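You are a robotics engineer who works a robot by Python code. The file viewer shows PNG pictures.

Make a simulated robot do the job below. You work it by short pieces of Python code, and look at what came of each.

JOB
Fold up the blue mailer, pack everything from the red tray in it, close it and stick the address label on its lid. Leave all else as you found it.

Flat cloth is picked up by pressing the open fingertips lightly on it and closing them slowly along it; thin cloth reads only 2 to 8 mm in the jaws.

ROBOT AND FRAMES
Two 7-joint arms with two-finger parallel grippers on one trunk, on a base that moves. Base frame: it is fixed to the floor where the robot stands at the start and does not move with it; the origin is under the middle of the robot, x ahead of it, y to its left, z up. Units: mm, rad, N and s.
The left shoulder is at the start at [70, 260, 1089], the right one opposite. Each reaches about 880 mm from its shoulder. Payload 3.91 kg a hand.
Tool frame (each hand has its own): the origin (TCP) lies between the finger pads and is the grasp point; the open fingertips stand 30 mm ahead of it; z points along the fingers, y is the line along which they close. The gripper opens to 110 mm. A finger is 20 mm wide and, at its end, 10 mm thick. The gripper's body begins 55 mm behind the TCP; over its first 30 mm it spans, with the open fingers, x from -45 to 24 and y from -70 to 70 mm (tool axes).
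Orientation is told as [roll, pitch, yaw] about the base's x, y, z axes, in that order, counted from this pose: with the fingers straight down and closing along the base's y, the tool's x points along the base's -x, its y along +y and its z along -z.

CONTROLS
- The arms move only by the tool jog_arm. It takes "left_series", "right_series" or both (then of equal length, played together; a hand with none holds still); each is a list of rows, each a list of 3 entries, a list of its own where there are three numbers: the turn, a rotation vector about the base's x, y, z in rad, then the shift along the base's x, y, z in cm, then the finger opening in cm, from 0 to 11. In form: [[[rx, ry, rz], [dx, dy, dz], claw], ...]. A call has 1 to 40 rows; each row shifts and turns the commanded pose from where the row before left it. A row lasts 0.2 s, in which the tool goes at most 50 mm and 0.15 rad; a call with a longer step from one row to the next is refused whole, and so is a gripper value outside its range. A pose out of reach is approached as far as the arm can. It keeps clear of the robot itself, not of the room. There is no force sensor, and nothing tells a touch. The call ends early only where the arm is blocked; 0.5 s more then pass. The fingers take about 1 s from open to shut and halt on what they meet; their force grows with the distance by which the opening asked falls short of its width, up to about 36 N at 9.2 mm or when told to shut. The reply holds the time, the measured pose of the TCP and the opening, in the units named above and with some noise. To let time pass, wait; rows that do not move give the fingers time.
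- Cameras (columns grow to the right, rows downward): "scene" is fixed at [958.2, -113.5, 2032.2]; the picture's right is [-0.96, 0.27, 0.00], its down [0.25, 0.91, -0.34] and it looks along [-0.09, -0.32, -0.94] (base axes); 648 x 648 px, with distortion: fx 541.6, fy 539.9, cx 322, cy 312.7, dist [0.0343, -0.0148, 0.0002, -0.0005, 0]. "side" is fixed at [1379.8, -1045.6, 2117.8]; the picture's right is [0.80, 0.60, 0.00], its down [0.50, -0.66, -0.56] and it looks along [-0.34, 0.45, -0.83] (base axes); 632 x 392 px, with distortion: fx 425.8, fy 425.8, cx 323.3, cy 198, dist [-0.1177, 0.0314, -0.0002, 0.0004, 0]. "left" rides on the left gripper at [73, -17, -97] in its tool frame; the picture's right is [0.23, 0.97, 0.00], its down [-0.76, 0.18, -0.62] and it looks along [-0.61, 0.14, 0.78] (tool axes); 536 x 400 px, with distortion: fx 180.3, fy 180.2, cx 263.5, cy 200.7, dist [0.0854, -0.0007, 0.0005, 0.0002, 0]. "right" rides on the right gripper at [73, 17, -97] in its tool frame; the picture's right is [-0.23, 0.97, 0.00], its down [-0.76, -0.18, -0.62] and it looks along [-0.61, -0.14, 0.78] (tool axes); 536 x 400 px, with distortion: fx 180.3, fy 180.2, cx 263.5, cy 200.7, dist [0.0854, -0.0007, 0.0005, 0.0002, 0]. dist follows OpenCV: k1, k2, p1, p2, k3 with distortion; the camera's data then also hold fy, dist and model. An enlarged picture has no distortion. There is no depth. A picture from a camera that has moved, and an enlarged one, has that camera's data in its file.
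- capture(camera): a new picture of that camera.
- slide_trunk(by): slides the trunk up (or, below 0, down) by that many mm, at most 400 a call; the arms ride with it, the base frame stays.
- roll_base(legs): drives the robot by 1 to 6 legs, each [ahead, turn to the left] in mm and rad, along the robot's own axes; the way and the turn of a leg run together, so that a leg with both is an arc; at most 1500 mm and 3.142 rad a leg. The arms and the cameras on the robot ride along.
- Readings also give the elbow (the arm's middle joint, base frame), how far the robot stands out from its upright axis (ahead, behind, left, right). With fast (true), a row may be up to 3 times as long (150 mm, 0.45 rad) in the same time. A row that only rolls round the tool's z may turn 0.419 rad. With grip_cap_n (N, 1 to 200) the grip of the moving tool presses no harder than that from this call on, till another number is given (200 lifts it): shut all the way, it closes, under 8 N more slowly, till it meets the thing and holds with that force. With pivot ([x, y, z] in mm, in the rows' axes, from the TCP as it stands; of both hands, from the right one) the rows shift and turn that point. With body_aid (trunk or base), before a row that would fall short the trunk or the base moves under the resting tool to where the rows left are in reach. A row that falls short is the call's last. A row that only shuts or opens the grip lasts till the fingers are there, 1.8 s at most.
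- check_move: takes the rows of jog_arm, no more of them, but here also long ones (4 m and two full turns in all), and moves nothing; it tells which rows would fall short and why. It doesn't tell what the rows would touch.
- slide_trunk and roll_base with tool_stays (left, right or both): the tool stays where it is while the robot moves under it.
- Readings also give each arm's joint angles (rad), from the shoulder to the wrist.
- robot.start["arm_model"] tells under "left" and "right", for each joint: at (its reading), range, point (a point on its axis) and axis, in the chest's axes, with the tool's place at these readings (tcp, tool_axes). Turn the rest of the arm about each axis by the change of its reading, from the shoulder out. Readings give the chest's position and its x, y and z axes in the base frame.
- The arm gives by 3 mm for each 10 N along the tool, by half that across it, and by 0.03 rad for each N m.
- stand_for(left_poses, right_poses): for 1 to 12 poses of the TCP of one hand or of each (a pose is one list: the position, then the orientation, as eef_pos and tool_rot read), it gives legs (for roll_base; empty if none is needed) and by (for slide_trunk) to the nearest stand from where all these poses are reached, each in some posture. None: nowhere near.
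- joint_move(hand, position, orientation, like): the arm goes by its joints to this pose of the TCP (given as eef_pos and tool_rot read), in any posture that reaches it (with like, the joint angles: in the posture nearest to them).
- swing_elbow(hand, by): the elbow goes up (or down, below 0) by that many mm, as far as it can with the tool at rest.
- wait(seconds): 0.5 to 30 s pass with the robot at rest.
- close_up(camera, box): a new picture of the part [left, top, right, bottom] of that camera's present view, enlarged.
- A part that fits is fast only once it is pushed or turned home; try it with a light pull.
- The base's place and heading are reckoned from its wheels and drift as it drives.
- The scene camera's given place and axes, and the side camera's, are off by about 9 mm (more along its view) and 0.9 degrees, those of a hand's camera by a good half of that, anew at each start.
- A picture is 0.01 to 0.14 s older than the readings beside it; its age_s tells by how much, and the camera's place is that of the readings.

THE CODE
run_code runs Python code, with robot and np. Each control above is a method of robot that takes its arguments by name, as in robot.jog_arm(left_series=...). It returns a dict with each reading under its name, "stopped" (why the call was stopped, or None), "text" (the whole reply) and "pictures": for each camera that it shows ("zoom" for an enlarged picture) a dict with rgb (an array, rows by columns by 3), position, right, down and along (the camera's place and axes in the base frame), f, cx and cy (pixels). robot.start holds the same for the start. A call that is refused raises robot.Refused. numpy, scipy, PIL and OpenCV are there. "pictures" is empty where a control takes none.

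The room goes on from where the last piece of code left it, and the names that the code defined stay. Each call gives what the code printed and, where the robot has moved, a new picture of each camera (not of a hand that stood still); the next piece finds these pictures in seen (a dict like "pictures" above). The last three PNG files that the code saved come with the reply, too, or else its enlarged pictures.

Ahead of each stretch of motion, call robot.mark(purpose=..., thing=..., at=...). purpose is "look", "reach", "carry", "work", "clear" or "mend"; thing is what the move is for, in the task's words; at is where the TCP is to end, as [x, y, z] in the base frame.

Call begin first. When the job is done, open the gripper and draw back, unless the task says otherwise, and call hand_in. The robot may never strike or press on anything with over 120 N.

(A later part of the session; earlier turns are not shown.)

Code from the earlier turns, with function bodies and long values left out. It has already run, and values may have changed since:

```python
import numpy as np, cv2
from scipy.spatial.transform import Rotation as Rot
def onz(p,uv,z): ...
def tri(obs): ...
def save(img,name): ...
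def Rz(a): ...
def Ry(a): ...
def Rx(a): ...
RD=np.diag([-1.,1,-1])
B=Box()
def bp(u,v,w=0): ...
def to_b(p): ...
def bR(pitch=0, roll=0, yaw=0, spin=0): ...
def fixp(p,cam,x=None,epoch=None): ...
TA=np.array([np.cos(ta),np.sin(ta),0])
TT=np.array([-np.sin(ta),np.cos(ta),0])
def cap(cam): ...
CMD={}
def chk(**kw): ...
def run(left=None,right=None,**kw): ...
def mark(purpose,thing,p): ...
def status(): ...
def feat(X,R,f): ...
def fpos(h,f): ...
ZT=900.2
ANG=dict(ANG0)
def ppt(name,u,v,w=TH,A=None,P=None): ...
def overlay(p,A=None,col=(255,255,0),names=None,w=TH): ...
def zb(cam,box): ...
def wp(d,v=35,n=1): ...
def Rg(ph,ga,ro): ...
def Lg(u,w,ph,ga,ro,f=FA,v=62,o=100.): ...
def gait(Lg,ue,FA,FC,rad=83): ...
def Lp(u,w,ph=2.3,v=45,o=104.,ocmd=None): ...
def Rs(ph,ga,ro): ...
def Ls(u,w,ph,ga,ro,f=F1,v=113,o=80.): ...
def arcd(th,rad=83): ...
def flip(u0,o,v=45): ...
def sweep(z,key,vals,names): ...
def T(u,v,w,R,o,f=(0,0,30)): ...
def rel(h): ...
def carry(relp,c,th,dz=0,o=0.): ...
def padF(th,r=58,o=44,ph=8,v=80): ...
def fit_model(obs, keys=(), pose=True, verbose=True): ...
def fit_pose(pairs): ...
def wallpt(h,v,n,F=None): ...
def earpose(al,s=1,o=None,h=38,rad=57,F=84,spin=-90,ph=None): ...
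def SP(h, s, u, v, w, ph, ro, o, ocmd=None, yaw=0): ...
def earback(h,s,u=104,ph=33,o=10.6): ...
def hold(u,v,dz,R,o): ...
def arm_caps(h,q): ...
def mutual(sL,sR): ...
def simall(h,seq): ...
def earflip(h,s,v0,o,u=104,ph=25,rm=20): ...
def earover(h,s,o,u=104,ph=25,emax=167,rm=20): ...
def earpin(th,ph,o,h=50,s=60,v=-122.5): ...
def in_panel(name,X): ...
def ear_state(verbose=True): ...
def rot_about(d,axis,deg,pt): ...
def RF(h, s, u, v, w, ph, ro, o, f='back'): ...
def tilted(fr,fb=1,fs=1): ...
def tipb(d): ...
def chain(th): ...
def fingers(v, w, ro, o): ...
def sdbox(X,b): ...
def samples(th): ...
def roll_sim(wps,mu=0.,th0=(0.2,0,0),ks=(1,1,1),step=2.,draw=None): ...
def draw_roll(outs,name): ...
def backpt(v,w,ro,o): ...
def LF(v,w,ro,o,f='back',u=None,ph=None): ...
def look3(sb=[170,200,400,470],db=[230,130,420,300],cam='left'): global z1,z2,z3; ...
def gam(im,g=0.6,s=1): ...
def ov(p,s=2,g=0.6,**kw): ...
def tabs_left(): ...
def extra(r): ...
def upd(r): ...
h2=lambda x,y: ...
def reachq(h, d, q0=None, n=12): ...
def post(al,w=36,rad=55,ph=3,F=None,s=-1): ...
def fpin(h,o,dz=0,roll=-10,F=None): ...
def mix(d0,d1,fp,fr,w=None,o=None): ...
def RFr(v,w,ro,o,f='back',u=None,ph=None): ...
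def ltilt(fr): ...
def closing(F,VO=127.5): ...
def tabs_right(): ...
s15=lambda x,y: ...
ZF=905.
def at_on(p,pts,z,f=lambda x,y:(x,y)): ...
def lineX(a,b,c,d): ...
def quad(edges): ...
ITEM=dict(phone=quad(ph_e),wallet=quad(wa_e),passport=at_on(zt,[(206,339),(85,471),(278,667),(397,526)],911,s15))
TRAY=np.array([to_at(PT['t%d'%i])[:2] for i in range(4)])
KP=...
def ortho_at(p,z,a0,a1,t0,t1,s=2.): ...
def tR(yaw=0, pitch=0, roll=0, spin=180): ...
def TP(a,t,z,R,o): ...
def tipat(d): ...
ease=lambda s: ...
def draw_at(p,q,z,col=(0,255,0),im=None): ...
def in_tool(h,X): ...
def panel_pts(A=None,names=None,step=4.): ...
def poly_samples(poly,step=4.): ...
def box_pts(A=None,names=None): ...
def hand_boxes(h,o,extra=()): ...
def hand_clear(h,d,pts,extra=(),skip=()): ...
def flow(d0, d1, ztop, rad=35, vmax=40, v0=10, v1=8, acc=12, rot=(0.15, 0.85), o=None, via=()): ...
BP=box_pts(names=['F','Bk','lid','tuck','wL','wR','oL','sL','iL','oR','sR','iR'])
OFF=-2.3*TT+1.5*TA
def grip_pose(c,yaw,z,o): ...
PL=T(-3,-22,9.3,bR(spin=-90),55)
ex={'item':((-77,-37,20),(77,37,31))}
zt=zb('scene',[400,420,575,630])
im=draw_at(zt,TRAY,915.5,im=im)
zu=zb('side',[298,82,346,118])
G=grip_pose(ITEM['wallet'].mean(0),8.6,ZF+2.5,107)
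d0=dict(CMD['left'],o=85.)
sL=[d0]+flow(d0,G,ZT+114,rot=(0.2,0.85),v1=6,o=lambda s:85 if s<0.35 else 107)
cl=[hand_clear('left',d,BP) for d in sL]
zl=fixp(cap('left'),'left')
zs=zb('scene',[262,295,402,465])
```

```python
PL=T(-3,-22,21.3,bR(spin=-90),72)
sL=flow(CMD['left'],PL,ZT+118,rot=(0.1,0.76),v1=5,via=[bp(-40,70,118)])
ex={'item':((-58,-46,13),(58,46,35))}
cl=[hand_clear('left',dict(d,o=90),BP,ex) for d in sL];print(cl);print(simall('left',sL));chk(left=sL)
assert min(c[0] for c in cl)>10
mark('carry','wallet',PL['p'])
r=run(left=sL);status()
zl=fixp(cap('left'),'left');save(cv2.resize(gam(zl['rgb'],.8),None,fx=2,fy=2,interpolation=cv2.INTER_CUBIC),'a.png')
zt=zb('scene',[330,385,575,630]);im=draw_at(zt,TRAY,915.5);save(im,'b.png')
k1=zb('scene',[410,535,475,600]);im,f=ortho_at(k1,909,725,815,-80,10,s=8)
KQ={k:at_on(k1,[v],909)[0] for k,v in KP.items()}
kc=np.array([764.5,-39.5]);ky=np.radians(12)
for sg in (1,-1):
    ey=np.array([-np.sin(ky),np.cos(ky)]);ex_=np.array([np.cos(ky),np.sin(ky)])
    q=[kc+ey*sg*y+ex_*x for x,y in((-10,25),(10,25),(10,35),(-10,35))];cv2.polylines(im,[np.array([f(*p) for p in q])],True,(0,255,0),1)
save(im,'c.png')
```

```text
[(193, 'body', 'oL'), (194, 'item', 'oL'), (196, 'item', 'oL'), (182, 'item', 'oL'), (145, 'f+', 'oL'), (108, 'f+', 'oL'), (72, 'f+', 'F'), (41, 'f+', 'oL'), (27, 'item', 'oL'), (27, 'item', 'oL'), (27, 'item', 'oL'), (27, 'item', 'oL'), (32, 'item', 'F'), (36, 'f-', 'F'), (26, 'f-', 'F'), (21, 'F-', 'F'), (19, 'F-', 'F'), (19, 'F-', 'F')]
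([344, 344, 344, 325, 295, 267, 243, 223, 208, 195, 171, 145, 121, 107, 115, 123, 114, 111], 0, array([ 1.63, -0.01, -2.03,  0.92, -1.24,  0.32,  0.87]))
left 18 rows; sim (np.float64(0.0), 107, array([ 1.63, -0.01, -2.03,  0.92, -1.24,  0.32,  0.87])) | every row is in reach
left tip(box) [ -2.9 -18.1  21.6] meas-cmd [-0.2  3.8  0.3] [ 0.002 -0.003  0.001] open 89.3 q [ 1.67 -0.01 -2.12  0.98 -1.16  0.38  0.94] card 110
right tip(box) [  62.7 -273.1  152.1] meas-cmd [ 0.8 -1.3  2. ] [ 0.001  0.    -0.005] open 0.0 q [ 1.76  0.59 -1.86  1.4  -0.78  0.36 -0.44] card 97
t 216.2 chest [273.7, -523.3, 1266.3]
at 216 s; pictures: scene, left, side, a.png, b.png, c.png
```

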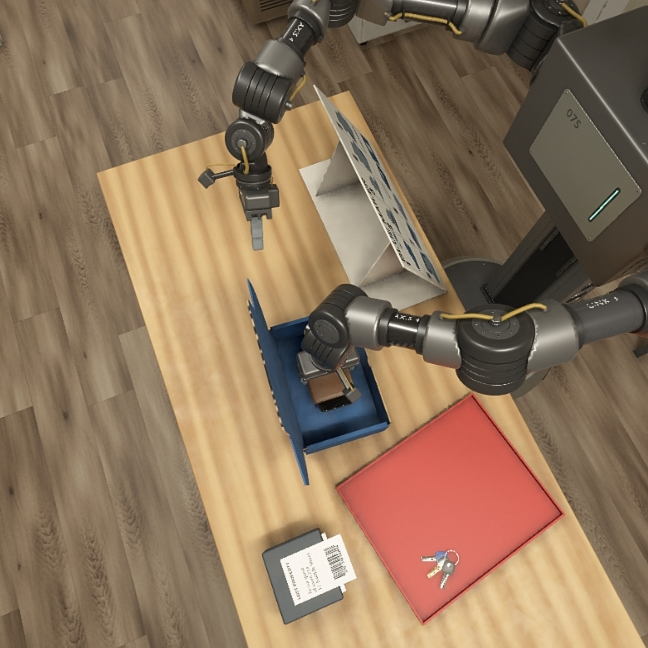

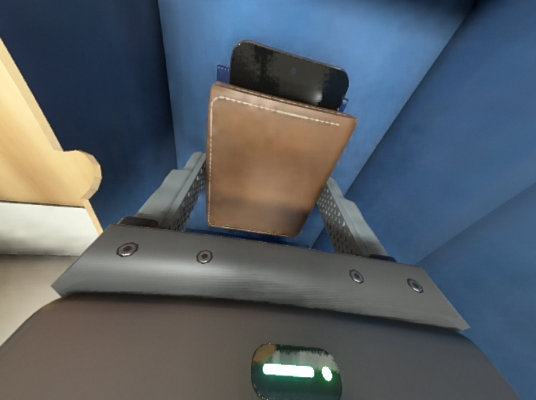

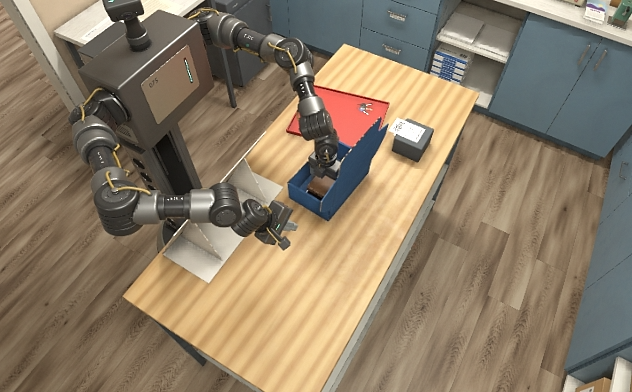

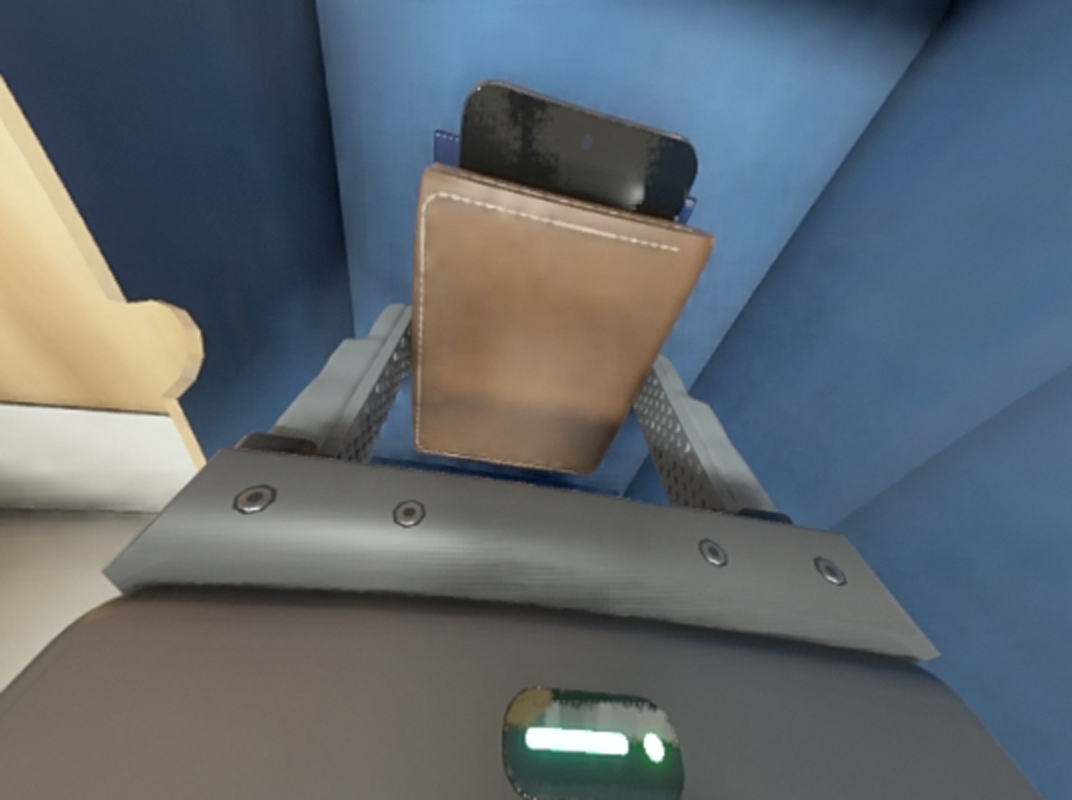

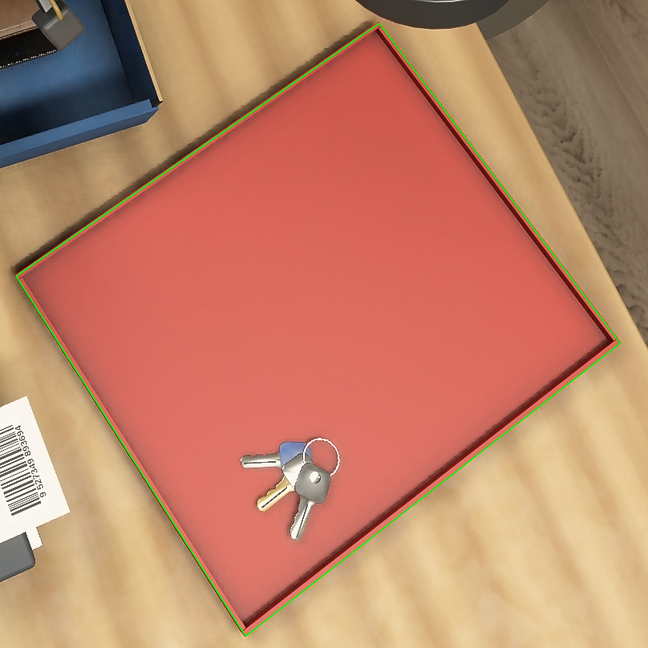

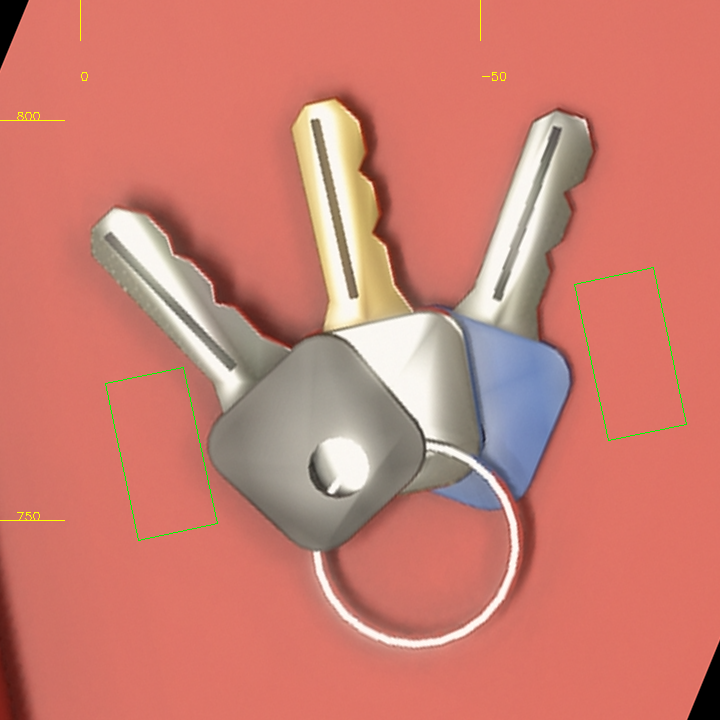

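```python
G=grip_pose((763.5,-38.5),11.5,ZF-0.8,68)
d0=dict(CMD['left'],o=100.)
sL=[d0]+flow(d0,G,ZT+114,rot=(0.25,0.9),v1=5,o=lambda s:100 if s<0.35 else 68,via=[bp(-40,110,114)])
cl=[hand_clear('left',d,BP) for d in sL];print(cl);print(simall('left',sL));chk(left=sL)
assert min(c[0] for c in cl)>10
mark('reach','keys',G['p'])
r=run(left=sL+[dict(G,o=25.)]*2,grip_cap_n=16);status()
zl=zb('left',[170,70,370,220]);save(cv2.resize(gam(zl['rgb'],.8),None,fx=2,fy=2,interpolation=cv2.INTER_CUBIC),'a.png')
zs=zb('scene',[262,295,402,465]);save(gam(zs['rgb'],.8),'b.png')
zd=zb('side',[280,130,380,225]);save(cv2.resize(gam(zd['rgb'],.8),None,fx=2,fy=2,interpolation=cv2.INTER_CUBIC),'c.png')
```

```text
[(14, 'F-', 'F'), (15, 'F-', 'F'), (16, 'F-', 'F'), (25, 'f-', 'F'), (31, 'f-', 'F'), (29, 'f-', 'F'), (29, 'f-', 'F'), (28, 'f+', 'oL'), (31, 'f+', 'oL'), (52, 'f+', 'oL'), (82, 'f+', 'sL'), (114, 'f+', 'sL'), (148, 'f+', 'sL'), (183, 'f+', 'oL'), (210, 'body', 'wL'), (204, 'body', 'oL'), (197, 'body', 'oL'), (194, 'body', 'oL'), (194, 'body', 'oL')]
([108, 115, 122, 109, 119, 141, 172, 208, 244, 270, 294, 321, 350, 381, 397, 395, 392, 390, 389], 0, array([ 1.83,  0.73, -2.52,  1.23, -0.88,  0.42, -0.83]))
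left 19 rows; sim (np.float64(0.0), 108, array([ 1.83,  0.73, -2.52,  1.23, -0.88,  0.42, -0.83])) | every row is in reach
left tip(box) [-106.6  388.7    5.4] meas-cmd [-0.6  1.8  1.4] [-0.001  0.001  0.002] open 50.0 q [ 1.69  0.8  -2.17  1.14 -1.13  0.29 -1.  ] card 390
right tip(box) [  62.4 -273.2  151.9] meas-cmd [ 0.5 -1.4  1.9] [ 0.001 -0.    -0.005] open 0.0 q [ 1.75  0.59 -1.86  1.4  -0.78  0.36 -0.44] card 98
t 222.5 chest [274.5, -523.4, 1269.4]
at 223 s; pictures: scene, left, side, a.png, b.png, c.png
```

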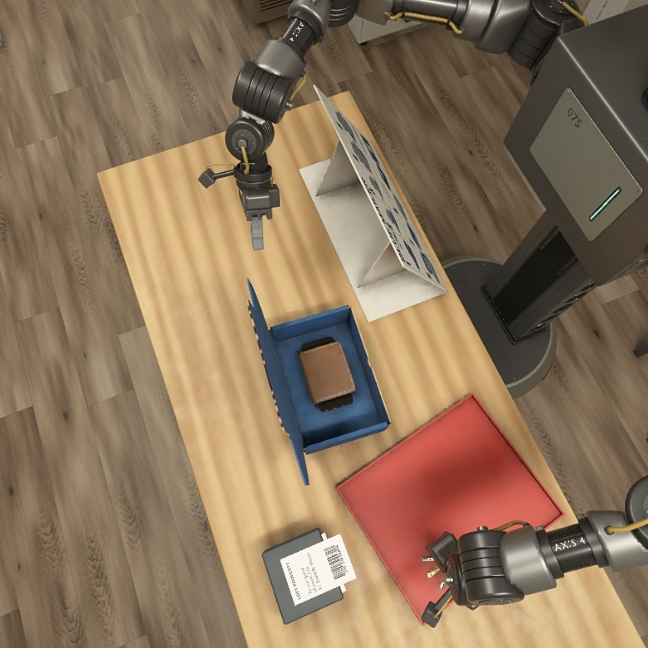

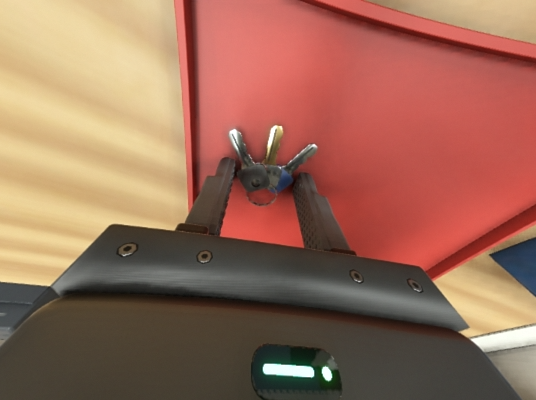

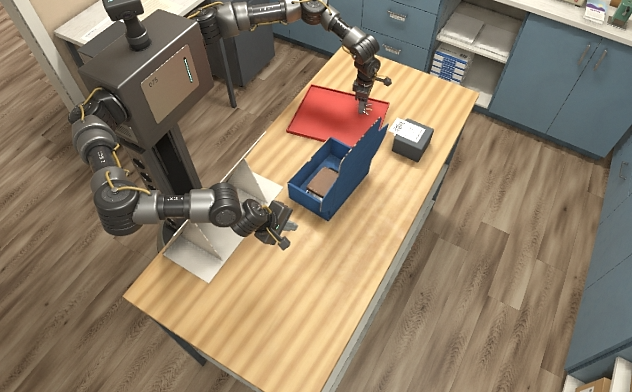

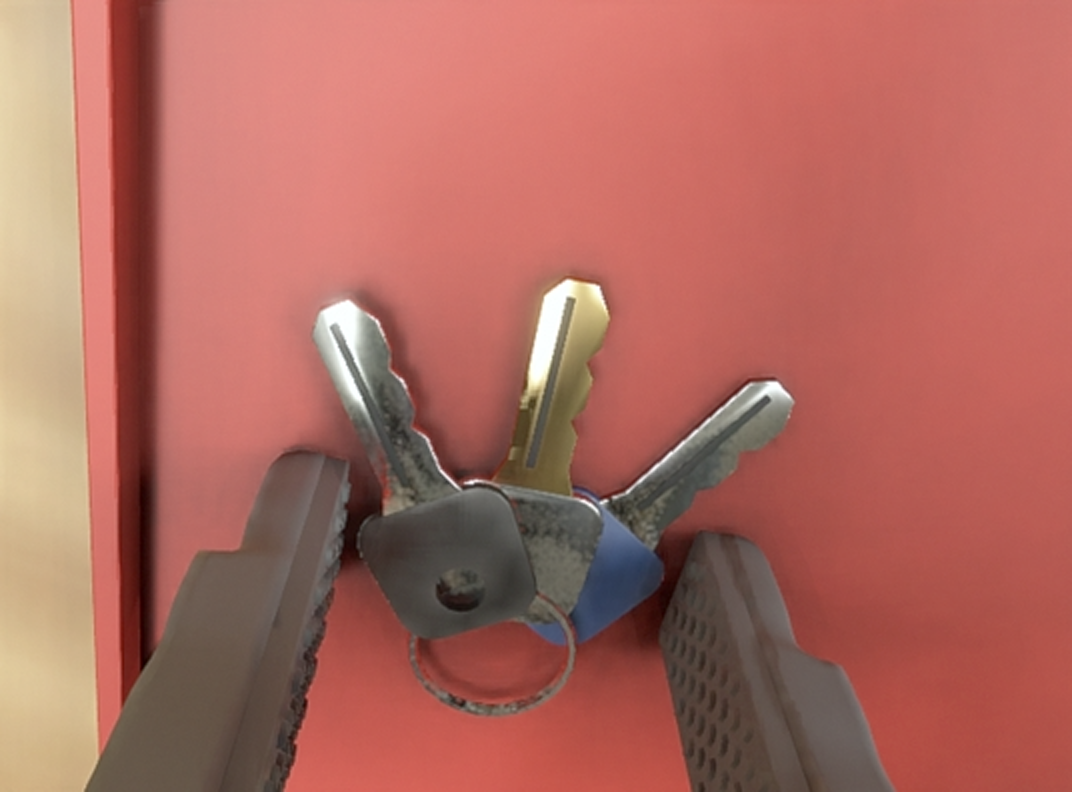

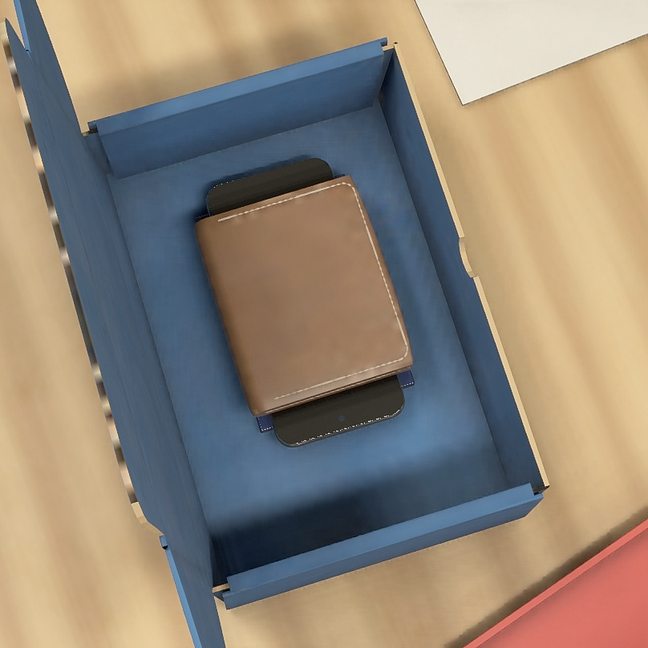

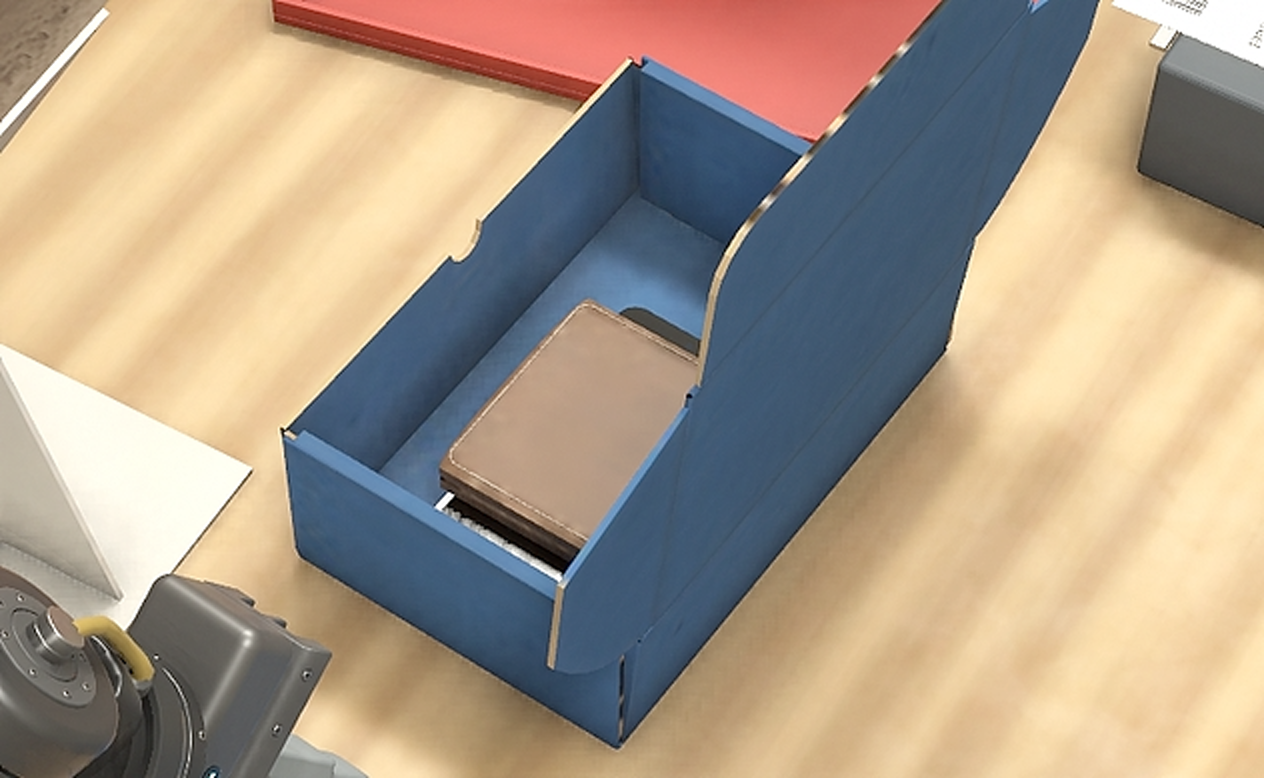

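```python
hs=[]
for a,b in (((350,184),(454,457)),((407,358),(586,306))):
    X,e=tri([(zs,a),(zd,h2(*b))]);print(to_b(X).round(1),e);hs.append(X[2]-ZT)
PL=T(-12,-20,np.mean(hs)+0.8,bR(yaw=35,spin=180),25)
sL=flow(CMD['left'],PL,ZT+116,rot=(0.1,0.6),v1=5,v0=7)
ex={'item':((-32,-34,20),(42,34,32))}
cl=[hand_clear('left',dict(d,o=50),BP,ex) for d in sL];print(cl);print(simall('left',sL));chk(left=sL)
assert min(c[0] for c in cl)>10 and 33<np.mean(hs)<42
mark('carry','keys',PL['p'])
r=run(left=sL);status()
zl=zb('left',[150,50,390,230]);save(cv2.resize(gam(zl['rgb'],.8),None,fx=2,fy=2,interpolation=cv2.INTER_CUBIC),'a.png')
zt=zb('scene',[330,385,575,630]);im=draw_at(zt,TRAY,915.5);save(im,'b.png')
zd=zb('side',[280,130,380,225]);save(cv2.resize(gam(zd['rgb'],.8),None,fx=2,fy=2,interpolation=cv2.INTER_CUBIC),'c.png')
```

```text
[-44.1 -67.6  36.4] [1.1, 1.1]
[-45.5  31.8  33.7] [0.2, 0.2]
[(195, 'body', 'oL'), (198, 'body', 'oL'), (208, 'body', 'oL'), (205, 'body', 'wL'), (174, 'item', 'oL'), (136, 'item', 'oL'), (99, 'item', 'oL'), (64, 'item', 'oL'), (35, 'item', 'oL'), (28, 'item', 'oL'), (28, 'item', 'oL'), (28, 'item', 'oL'), (31, 'item', 'F'), (35, 'item', 'F'), (27, 'item', 'F'), (25, 'item', 'F'), (24, 'item', 'F'), (24, 'item', 'F')]
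([392, 394, 397, 398, 368, 335, 302, 272, 243, 216, 191, 170, 153, 139, 132, 128, 123, 119], 0, array([ 1.65,  0.03, -1.96,  1.01, -1.28,  0.27, -0.06]))
left 18 rows; sim (np.float64(0.0), 119, array([ 1.65,  0.03, -1.96,  1.01, -1.28,  0.27, -0.06])) | every row is in reach
left tip(box) [-12.2 -17.8  37.3] meas-cmd [-0.2  2.2  1.4] [-0.002  0.003 -0.002] open 50.0 q [ 1.69  0.03 -2.06  1.05 -1.2   0.34 -0.01] card 117
right tip(box) [  62.6 -273.1  151.8] meas-cmd [ 0.7 -1.3  1.8] [ 0.001 -0.    -0.005] open 0.0 q [ 1.75  0.59 -1.86  1.4  -0.78  0.36 -0.44] card 98
t 226.6 chest [273.9, -522.8, 1269.2]
at 227 s; pictures: scene, left, side, a.png, b.png, c.png
```

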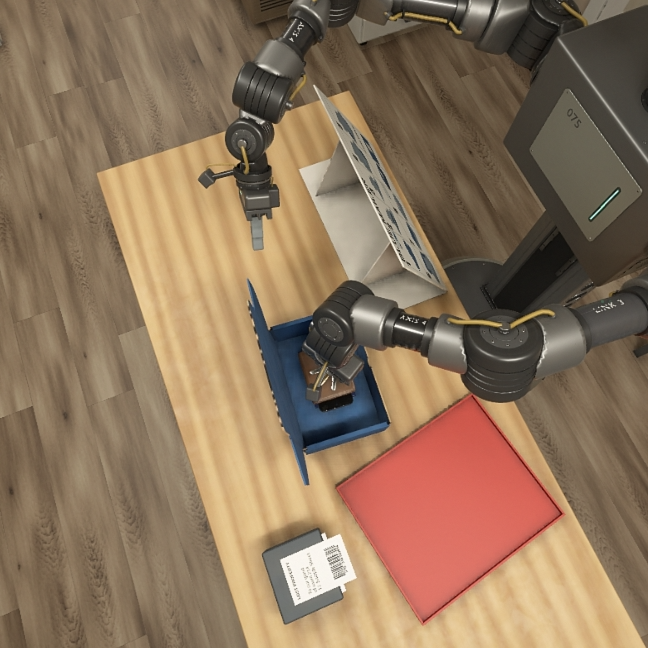

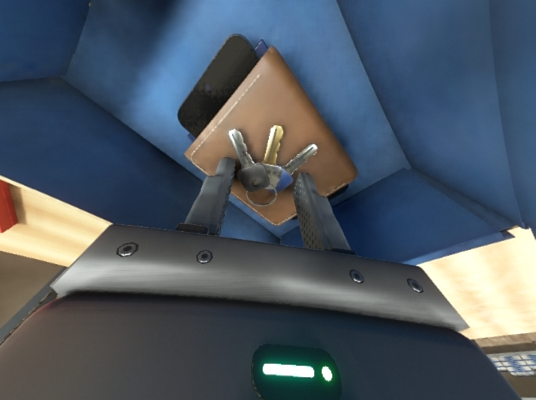

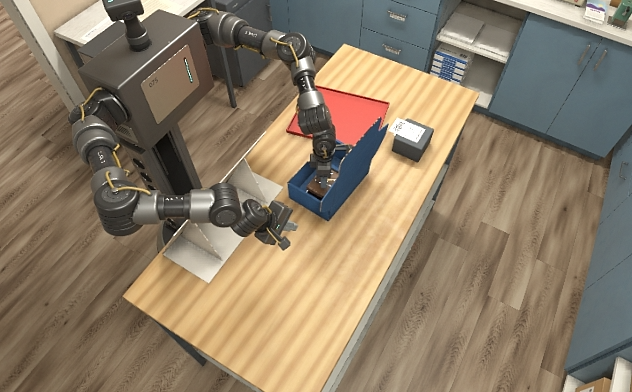

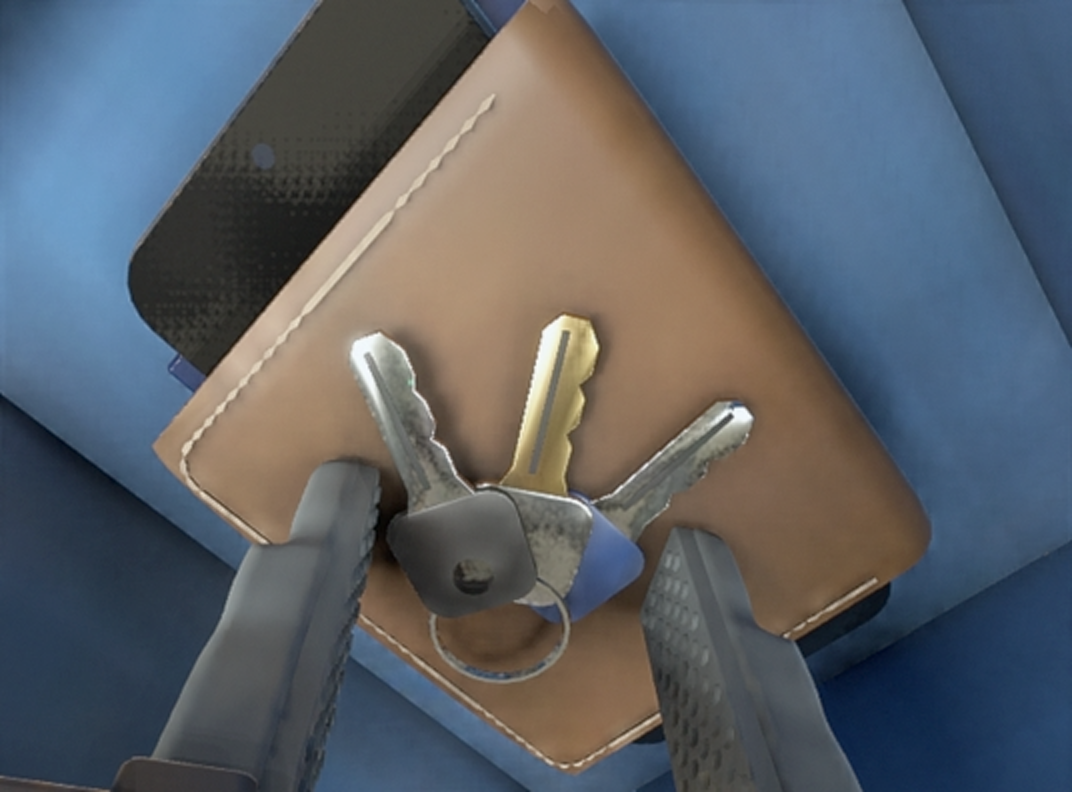

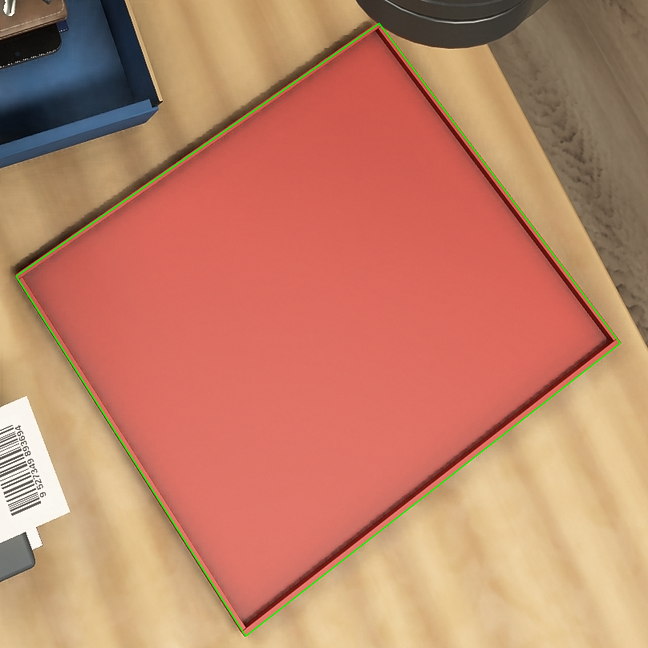

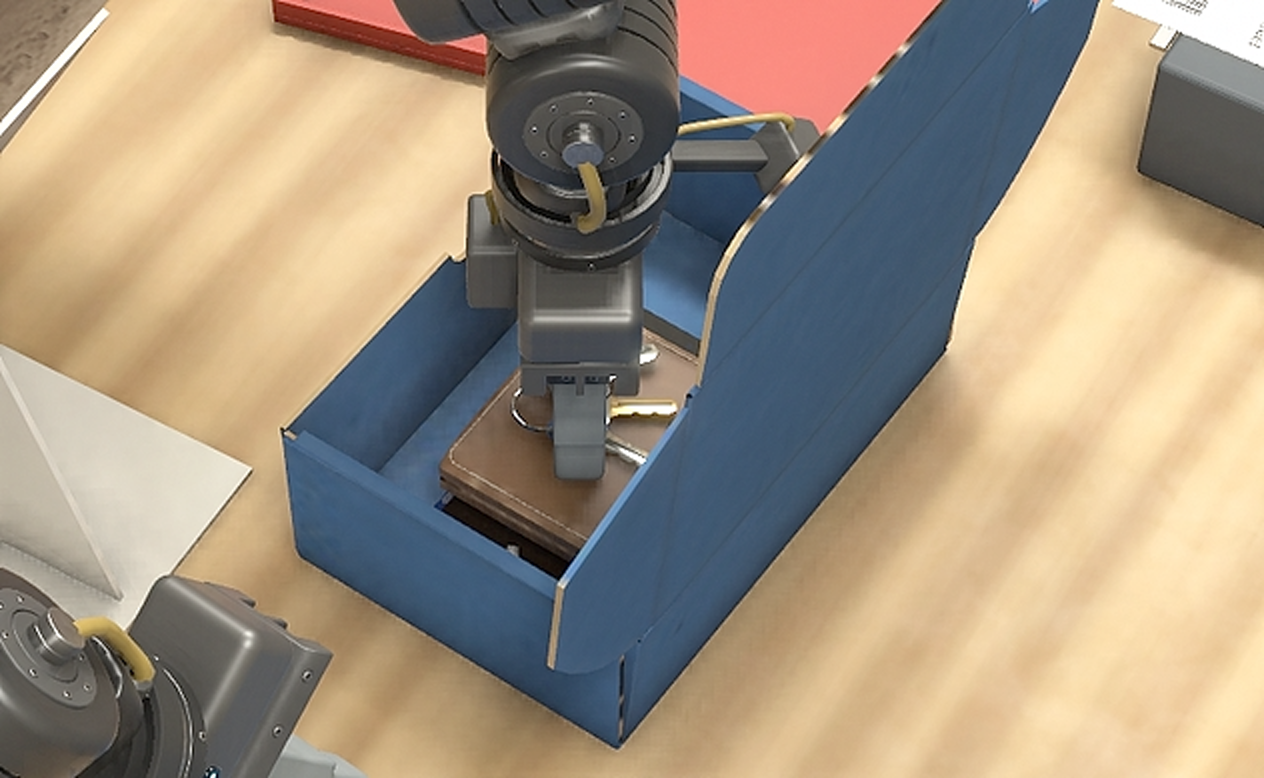

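```python
def lidH(): 
    b=np.radians(ANG['Bk']);return np.array([81+83.5*np.cos(b),1.2+83.5*np.sin(b)])
def lam_now(): return ANG['Bk']+ANG['lid']-90
def lidpt(lam,r,n):
    l=np.radians(lam);return lidH()+r*np.array([-np.sin(l),np.cos(l)])+n*np.array([-np.cos(l),-np.sin(l)])
def wR_(s,ph,ro): return Rz(B.th)@Ry(-np.radians(ph))@Rx(np.radians(-s*ro))@Rz(np.pi)@RD
COR={1:np.zeros(3),-1:np.zeros(3)}
def paddle(s,lam,r,n,v,ph=18,ro=42,fx=0):
    u,w=lidpt(lam,r,n);R=wR_(s,ph,ro);return dict(p=feat(bp(u,s*v,w),R,(fx,s*10,30))+COR[s],R=R,o=0.)
lam0=lam_now();print(lam0)
PLw=paddle(1,lam0,116,-4,197);PRw=paddle(-1,lam0,116,-4,197)
d0=dict(CMD['left'],o=62.)
sL=[d0]+flow(d0,PLw,ZT+120,rot=(0.2,0.8),v1=7,o=lambda s:62 if s<0.2 else 0,via=[bp(5,130,150),bp(55,225,190)])
# flow() ends with a vertical piece; rebuild with a direct last leg instead
def flow2(d0,d1,vias,rad=35,vmax=38,v0=10,v1=8,acc=12,rot=(0.15,0.85),o=None):
    tip=lambda d:d['p']+d['R'][:,2]*30
    W=[tip(d0)]+[np.array(v,float) for v in vias]+[tip(d1)];C=[W[0]]
    for p0,p1,p2 in zip(W[:-2],W[1:-1],W[2:]):
        l0,l1=np.linalg.norm(p1-p0),np.linalg.norm(p2-p1);q0=p1+(p0-p1)*min(rad/l0,0.5);q1=p1+(p2-p1)*min(rad/l1,0.5)
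        C+=[(1-s)**2*q0+2*s*(1-s)*p1+s*s*q1 for s in np.linspace(0,1,12)]
    C=np.array(C+[W[-1]]);S=np.r_[0,np.cumsum(np.linalg.norm(np.diff(C,axis=0),axis=1))];L=S[-1]
    rv=Rot.from_matrix(d1['R']@d0['R'].T).as_rotvec();ang=np.linalg.norm(rv)
    ss=np.linspace(0,L,400);vr=0.135*(rot[1]-rot[0])*L/max(ang,1e-6)
    v=np.minimum(np.minimum(np.sqrt(v0**2+2*acc*ss),np.sqrt(v1**2+2*acc*(L-ss))),vmax);v=np.where((ss>rot[0]*L)&(ss<rot[1]*L),np.minimum(v,vr),v)
    tt=np.r_[0,np.cumsum(np.diff(ss)/v[1:])];n=int(np.ceil(tt[-1]));out=[]
    for i in range(1,n+1):
        s=np.interp(tt[-1]*i/n,tt,ss);t=np.array([np.interp(s,S,C[:,k]) for k in range(3)]);fr=np.clip((s/L-rot[0])/(rot[1]-rot[0]),0,1)
        R=Rot.from_rotvec(rv*fr).as_matrix()@d0['R'];out.append(dict(p=t-R[:,2]*30,R=R,o=float(d1['o'] if o is None else o(s/L))))
    return out
sL=[d0]+flow2(d0,PLw,[bp(-12,-20,112),bp(0,120,150),bp(55,232,192)],rot=(0.17,0.8),v1=7,o=lambda s:62 if s<0.15 else 0)
sR=flow2(CMD['right'],PRw,[],vmax=16,rot=(0,1));sR=[dict(CMD['right'])]*(len(sL)-len(sR))+sR
print([hand_clear('left',d,BP) for d in sL]);print([hand_clear('right',d,BP) for d in sR[-8:]]);print(simall('left',sL),simall('right',sR));print(mutual(sL,sR));chk(left=sL,right=sR)
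print(PLw['R'].round(2),tipb(PLw),tipb(PRw))
```

```text
-5.267841961408877
[(28, 'cam', 'lid'), (29, 'cam', 'lid'), (32, 'cam', 'lid'), (35, 'cam', 'lid'), (36, 'cam', 'tuck'), (37, 'cam', 'tuck'), (46, 'cam', 'wL'), (56, 'f-', 'sL'), (65, 'f-', 'sL'), (64, 'f-', 'wL'), (52, 'f-', 'wL'), (46, 'f+', 'wL'), (29, 'f+', 'wL'), (13, 'f+', 'wL'), (8, 'f+', 'wL')]
[(78, 'f-', 'wR'), (78, 'f-', 'wR'), (66, 'f-', 'wR'), (54, 'f-', 'wR'), (41, 'f-', 'wR'), (29, 'f-', 'wR'), (17, 'f-', 'wR'), (8, 'f-', 'wR')]
([115, 121, 130, 137, 147, 162, 185, 213, 247, 282, 306, 333, 335, 303, 290], 0, array([ 1.62,  0.33, -2.35,  0.19, -0.21,  1.49, -0.7 ])) ([98, 98, 98, 98, 98, 98, 98, 98, 98, 100, 102, 103, 105, 106, 107], 0, array([ 1.75,  0.47, -1.83,  1.24, -0.65,  0.41, -0.57]))
[179, 178, 181, 201, 234, 271, 310, 348, 381, 396, 410, 425, 422, 399, 384]
left 15 rows; sim (np.float64(0.2), 115, array([ 1.62,  0.33, -2.35,  0.19, -0.21,  1.49, -0.7 ])) | every row is in reach
right 15 rows; sim (np.float64(0.0), 98, array([ 1.75,  0.47, -1.83,  1.24, -0.65,  0.41, -0.57])) | every row is in reach
[[ 0.95 -0.17  0.26]
 [ 0.05 -0.75 -0.66]
 [ 0.31  0.64 -0.71]] [104.2 204.4 193.2] [ 104.2 -204.4  193.2]
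at 227 s; pictures: scene, side
```

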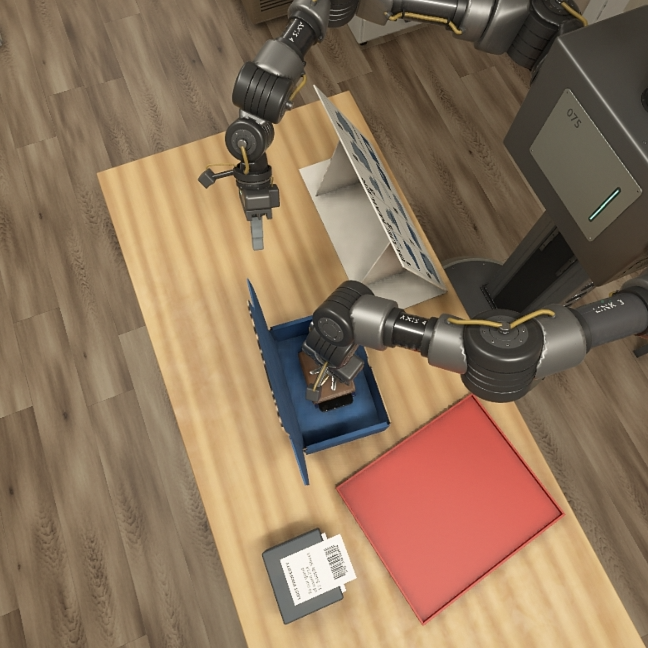

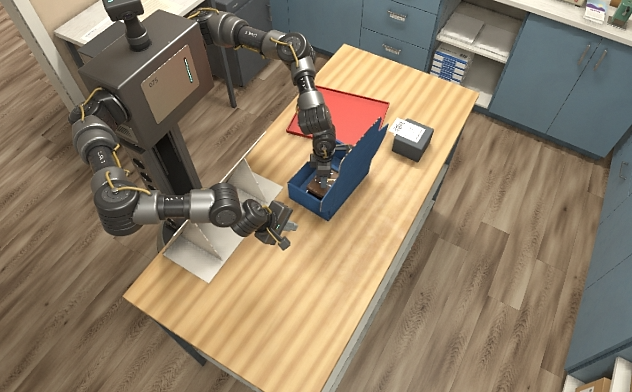

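```python
PLw=paddle(1,lam0,114,-4,197,ph=32,ro=40);PRw=paddle(-1,lam0,114,-4,197,ph=14,ro=40)
sL=[d0]+flow2(d0,PLw,[bp(-12,-20,112),bp(0,120,150),bp(58,230,190)],rot=(0.17,0.82),v1=7,o=lambda s:62 if s<0.15 else 0)
sR=flow2(CMD['right'],PRw,[],vmax=16,rot=(0,1));sR=[dict(CMD['right'])]*(len(sL)-len(sR))+sR
cl=[hand_clear('left',d,BP) for d in sL];print(cl);a_=simall('left',sL);print(a_,simall('right',sR))
assert min(c[0] for c in cl)>5 and a_[2][3]>0.45
mark('reach','blue mailer lid wings',PLw['p'])
r=run(left=sL,right=sR,grip_cap_n=200);status()
wl=zb('left',[190,90,350,210]);wr=zb('right',[186,90,346,210])
save(np.hstack([overlay(wl,w=0,names=['wL']),overlay(wr,w=0,names=['wR'])]),'a.png')
s1=zb('scene',[228,255,288,315]);s2=zb('scene',[280,450,340,510]);save(np.hstack([overlay(s1,w=0,names=['wR']),overlay(s2,w=0,names=['wL'])]),'b.png')
zs=zb('scene',[262,295,402,465]);save(gam(zs['rgb'],.8),'c.png')
```

```text
[(28, 'cam', 'lid'), (29, 'cam', 'lid'), (31, 'cam', 'lid'), (35, 'cam', 'lid'), (40, 'cam', 'lid'), (44, 'cam', 'tuck'), (50, 'cam', 'tuck'), (55, 'f-', 'sL'), (57, 'f-', 'sL'), (68, 'f-', 'oL'), (60, 'f-', 'wL'), (48, 'f-', 'wL'), (44, 'f+', 'wL'), (28, 'f+', 'wL'), (13, 'f+', 'wL'), (8, 'f+', 'wL')]
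([115, 121, 129, 135, 141, 149, 165, 186, 213, 244, 276, 305, 329, 352, 357, 360], 0, array([ 1.73,  0.58, -2.03,  0.76, -0.55,  0.93, -1.15])) ([98, 98, 98, 98, 98, 98, 98, 98, 98, 98, 101, 104, 107, 110, 112, 112], 0, array([ 1.76,  0.43, -1.85,  1.17, -0.71,  0.48, -0.55]))
left tip(box) [104.4 207.7 194.6] meas-cmd [-1.   3.   2.5] [ 0.001  0.001 -0.003] open 0.1 q [ 1.74  0.58 -2.05  0.75 -0.54  0.95 -1.14] card 360
right tip(box) [ 103.4 -205.2  192.1] meas-cmd [-0.  -0.6  0.7] [0.004 0.004 0.001] open 0.0 q [ 1.76  0.42 -1.84  1.16 -0.72  0.49 -0.56] card 111
t 230.8 chest [273.1, -522.0, 1266.6]
at 231 s; pictures: scene, right, left, side, a.png, b.png, c.png
```

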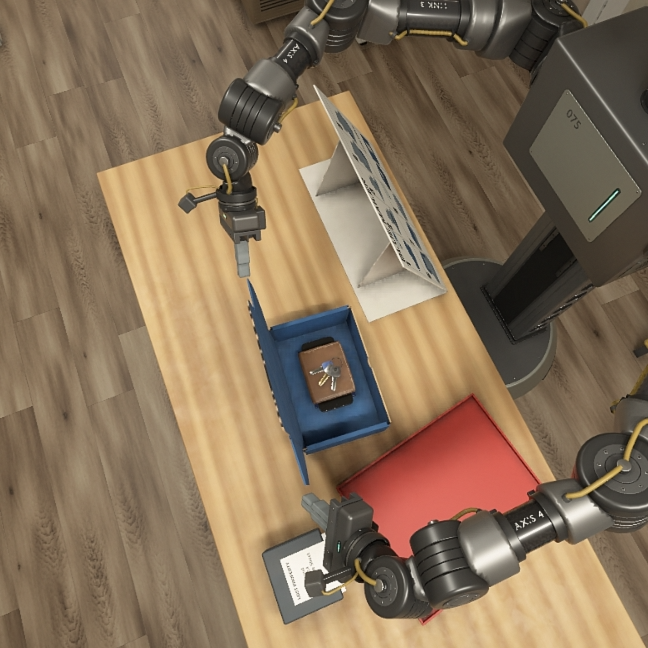

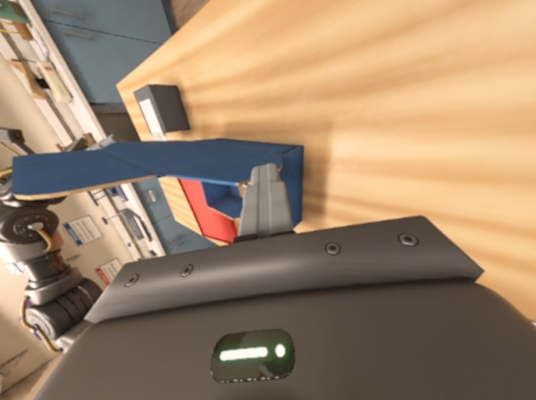

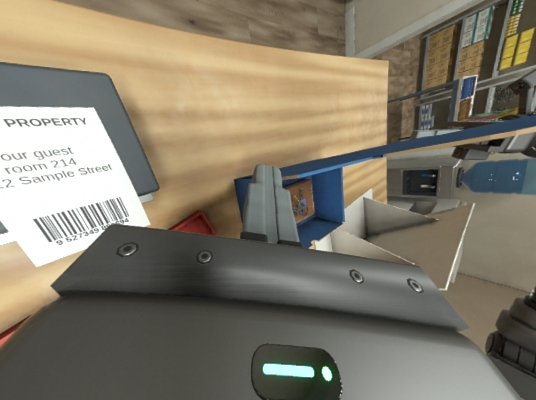

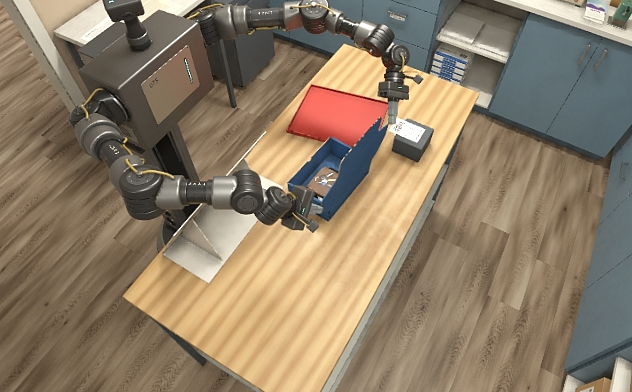

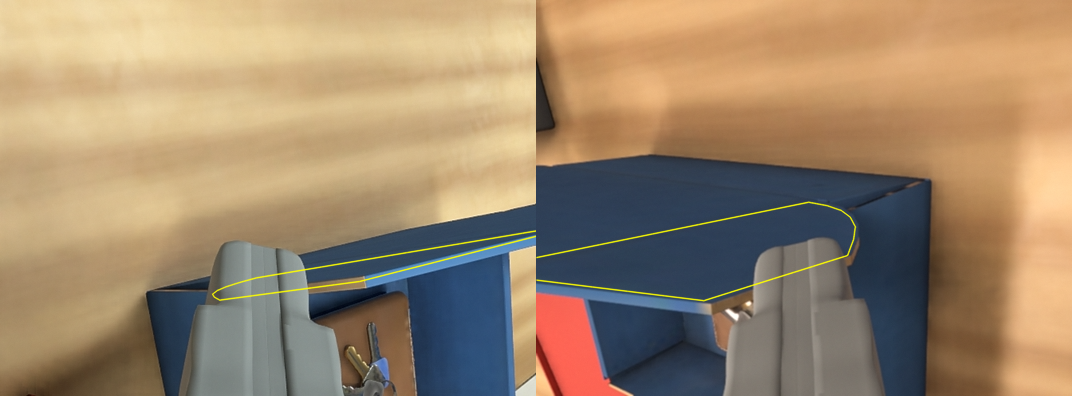

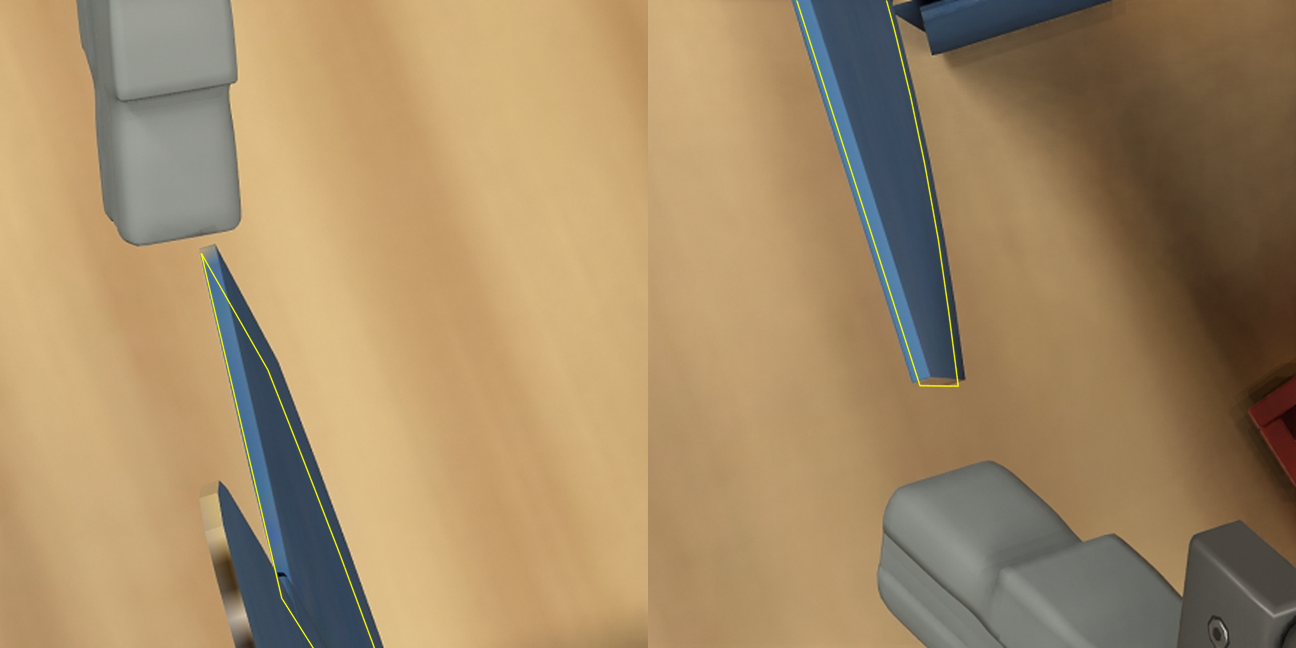

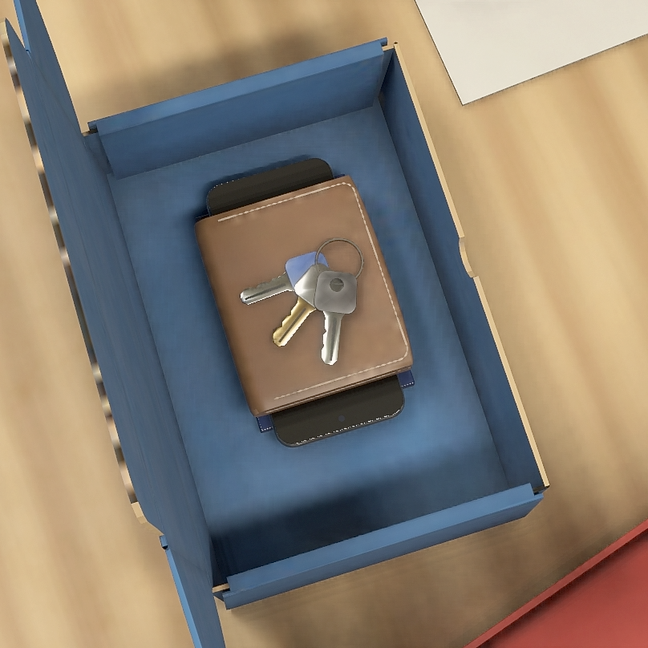

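```python
def lidco(X,lam=None):
    b=to_b(X);l=np.radians(lam_now() if lam is None else lam);d=np.array([b[0],b[2]])-lidH()
    return np.array([d@[-np.sin(l),np.cos(l)],d@[-np.cos(l),-np.sin(l)],b[1]]).round(1)
for h,s,pic,wpic,tipS,tipH,pad in (('left',1,s2,wl,(921-648,381),(364,283),[(897-648,487),(993-648,461)]),('right',-1,s1,wr,(209,252),(709-536,307),[(136,245),(238,228)])):
    X,e=tri([(pic,tipS),(wpic,tipH)]);print(h,'wing top tip (r,n,v)',lidco(X),e, 'scene only',lidco(onz(pic,[tipS],ppt('wL',291,188)[2])[0]))
    for fx,px in zip((9,-9),pad):
        F=fpos(h,(fx,s*10,30));print('   paddle end read',lidco(F),'seen',lidco(onz(pic,[px],F[2])[0]),'cmd',lidco(CMD[h]['p']+CMD[h]['R']@[fx,s*10,30]))
    print('   wing tip in tool',in_tool(h,X).round(1))
```

```text
left wing top tip (r,n,v) [127.5  -0.6 187.5] [0.1, 0.1] scene only [126.7  -0.8 187.5]
   paddle end read [121.8 -10.  200. ] seen [121.7  -9.  200.6] cmd [119.4 -11.2 197. ]
   paddle end read [110.9   4.4 200.1] seen [110.9   4.7 201.1] cmd [108.6   3.2 197. ]
   wing tip in tool [[ 5.  26.1 30.2]]
right wing top tip (r,n,v) [ 125.3    0.4 -188.4] [0.4, 0.4] scene only [ 126.6    0.2 -187.7]
   paddle end read [ 117.7  -12.3 -197.5] seen [ 117.7  -12.4 -197. ] cmd [ 117.   -12.5 -197. ]
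   paddle end read [ 111.8    4.8 -197.5] seen [ 111.9    4.6 -196.9] cmd [ 111.     4.5 -197. ]
   wing tip in tool [[ -0.5 -24.3  27.3]]
at 231 s; pictures: none, as the robot has not moved
```

```python
vh=Rz(B.th)@[0,1,0];uh=Rz(B.th)@[1,0,0]
COR[1]=-4.3*vh+1.2*uh+np.array([0,0,-2.0]);COR[-1]=0.3*vh
def wingvn(psi,pre=0.8):
    a=np.radians(psi);return (114.5+73.5*np.cos(a)+1.4*np.sin(a)-pre,73.5*np.sin(a)-4)
vn=[(191,-5),(188.7,-4.5),(187.6,-1),(186.9,5),(185.8,12),wingvn(19),wingvn(27)]
sL=[paddle(1,lam0,114,n,v,ph=32,ro=40) for v,n in vn];sR=[paddle(-1,lam0,114,n,v,ph=14,ro=40) for v,n in vn]
mark('work','blue mailer lid wings',sL[-1]['p'])
r=run(left=sL,right=sR);status()
ANG.update(wL=27,wR=27)
s1=zb('scene',[228,255,308,335]);s2=zb('scene',[275,430,355,510]);save(np.hstack([overlay(s1,w=0,names=['wR','lid']),overlay(s2,w=0,names=['wL','lid'])]),'a.png')
```

```text
left tip(box) [ 72.2 188.8 192.4] meas-cmd [-1.5  5.4 -0.7] [0.006 0.002 0.001] open 0.1 q [ 1.77  0.72 -1.97  1.07 -0.58  0.74 -1.11] card 326
right tip(box) [  72.3 -191.4  193.6] meas-cmd [ 2.3 -4.1 -0.7] [-0.001  0.005 -0.001] open 0.0 q [ 1.77  0.47 -1.8   1.33 -0.74  0.37 -0.48] card 113
t 232.7 chest [273.3, -522.3, 1266.6]
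at 233 s; pictures: scene, right, left, side, a.png
```

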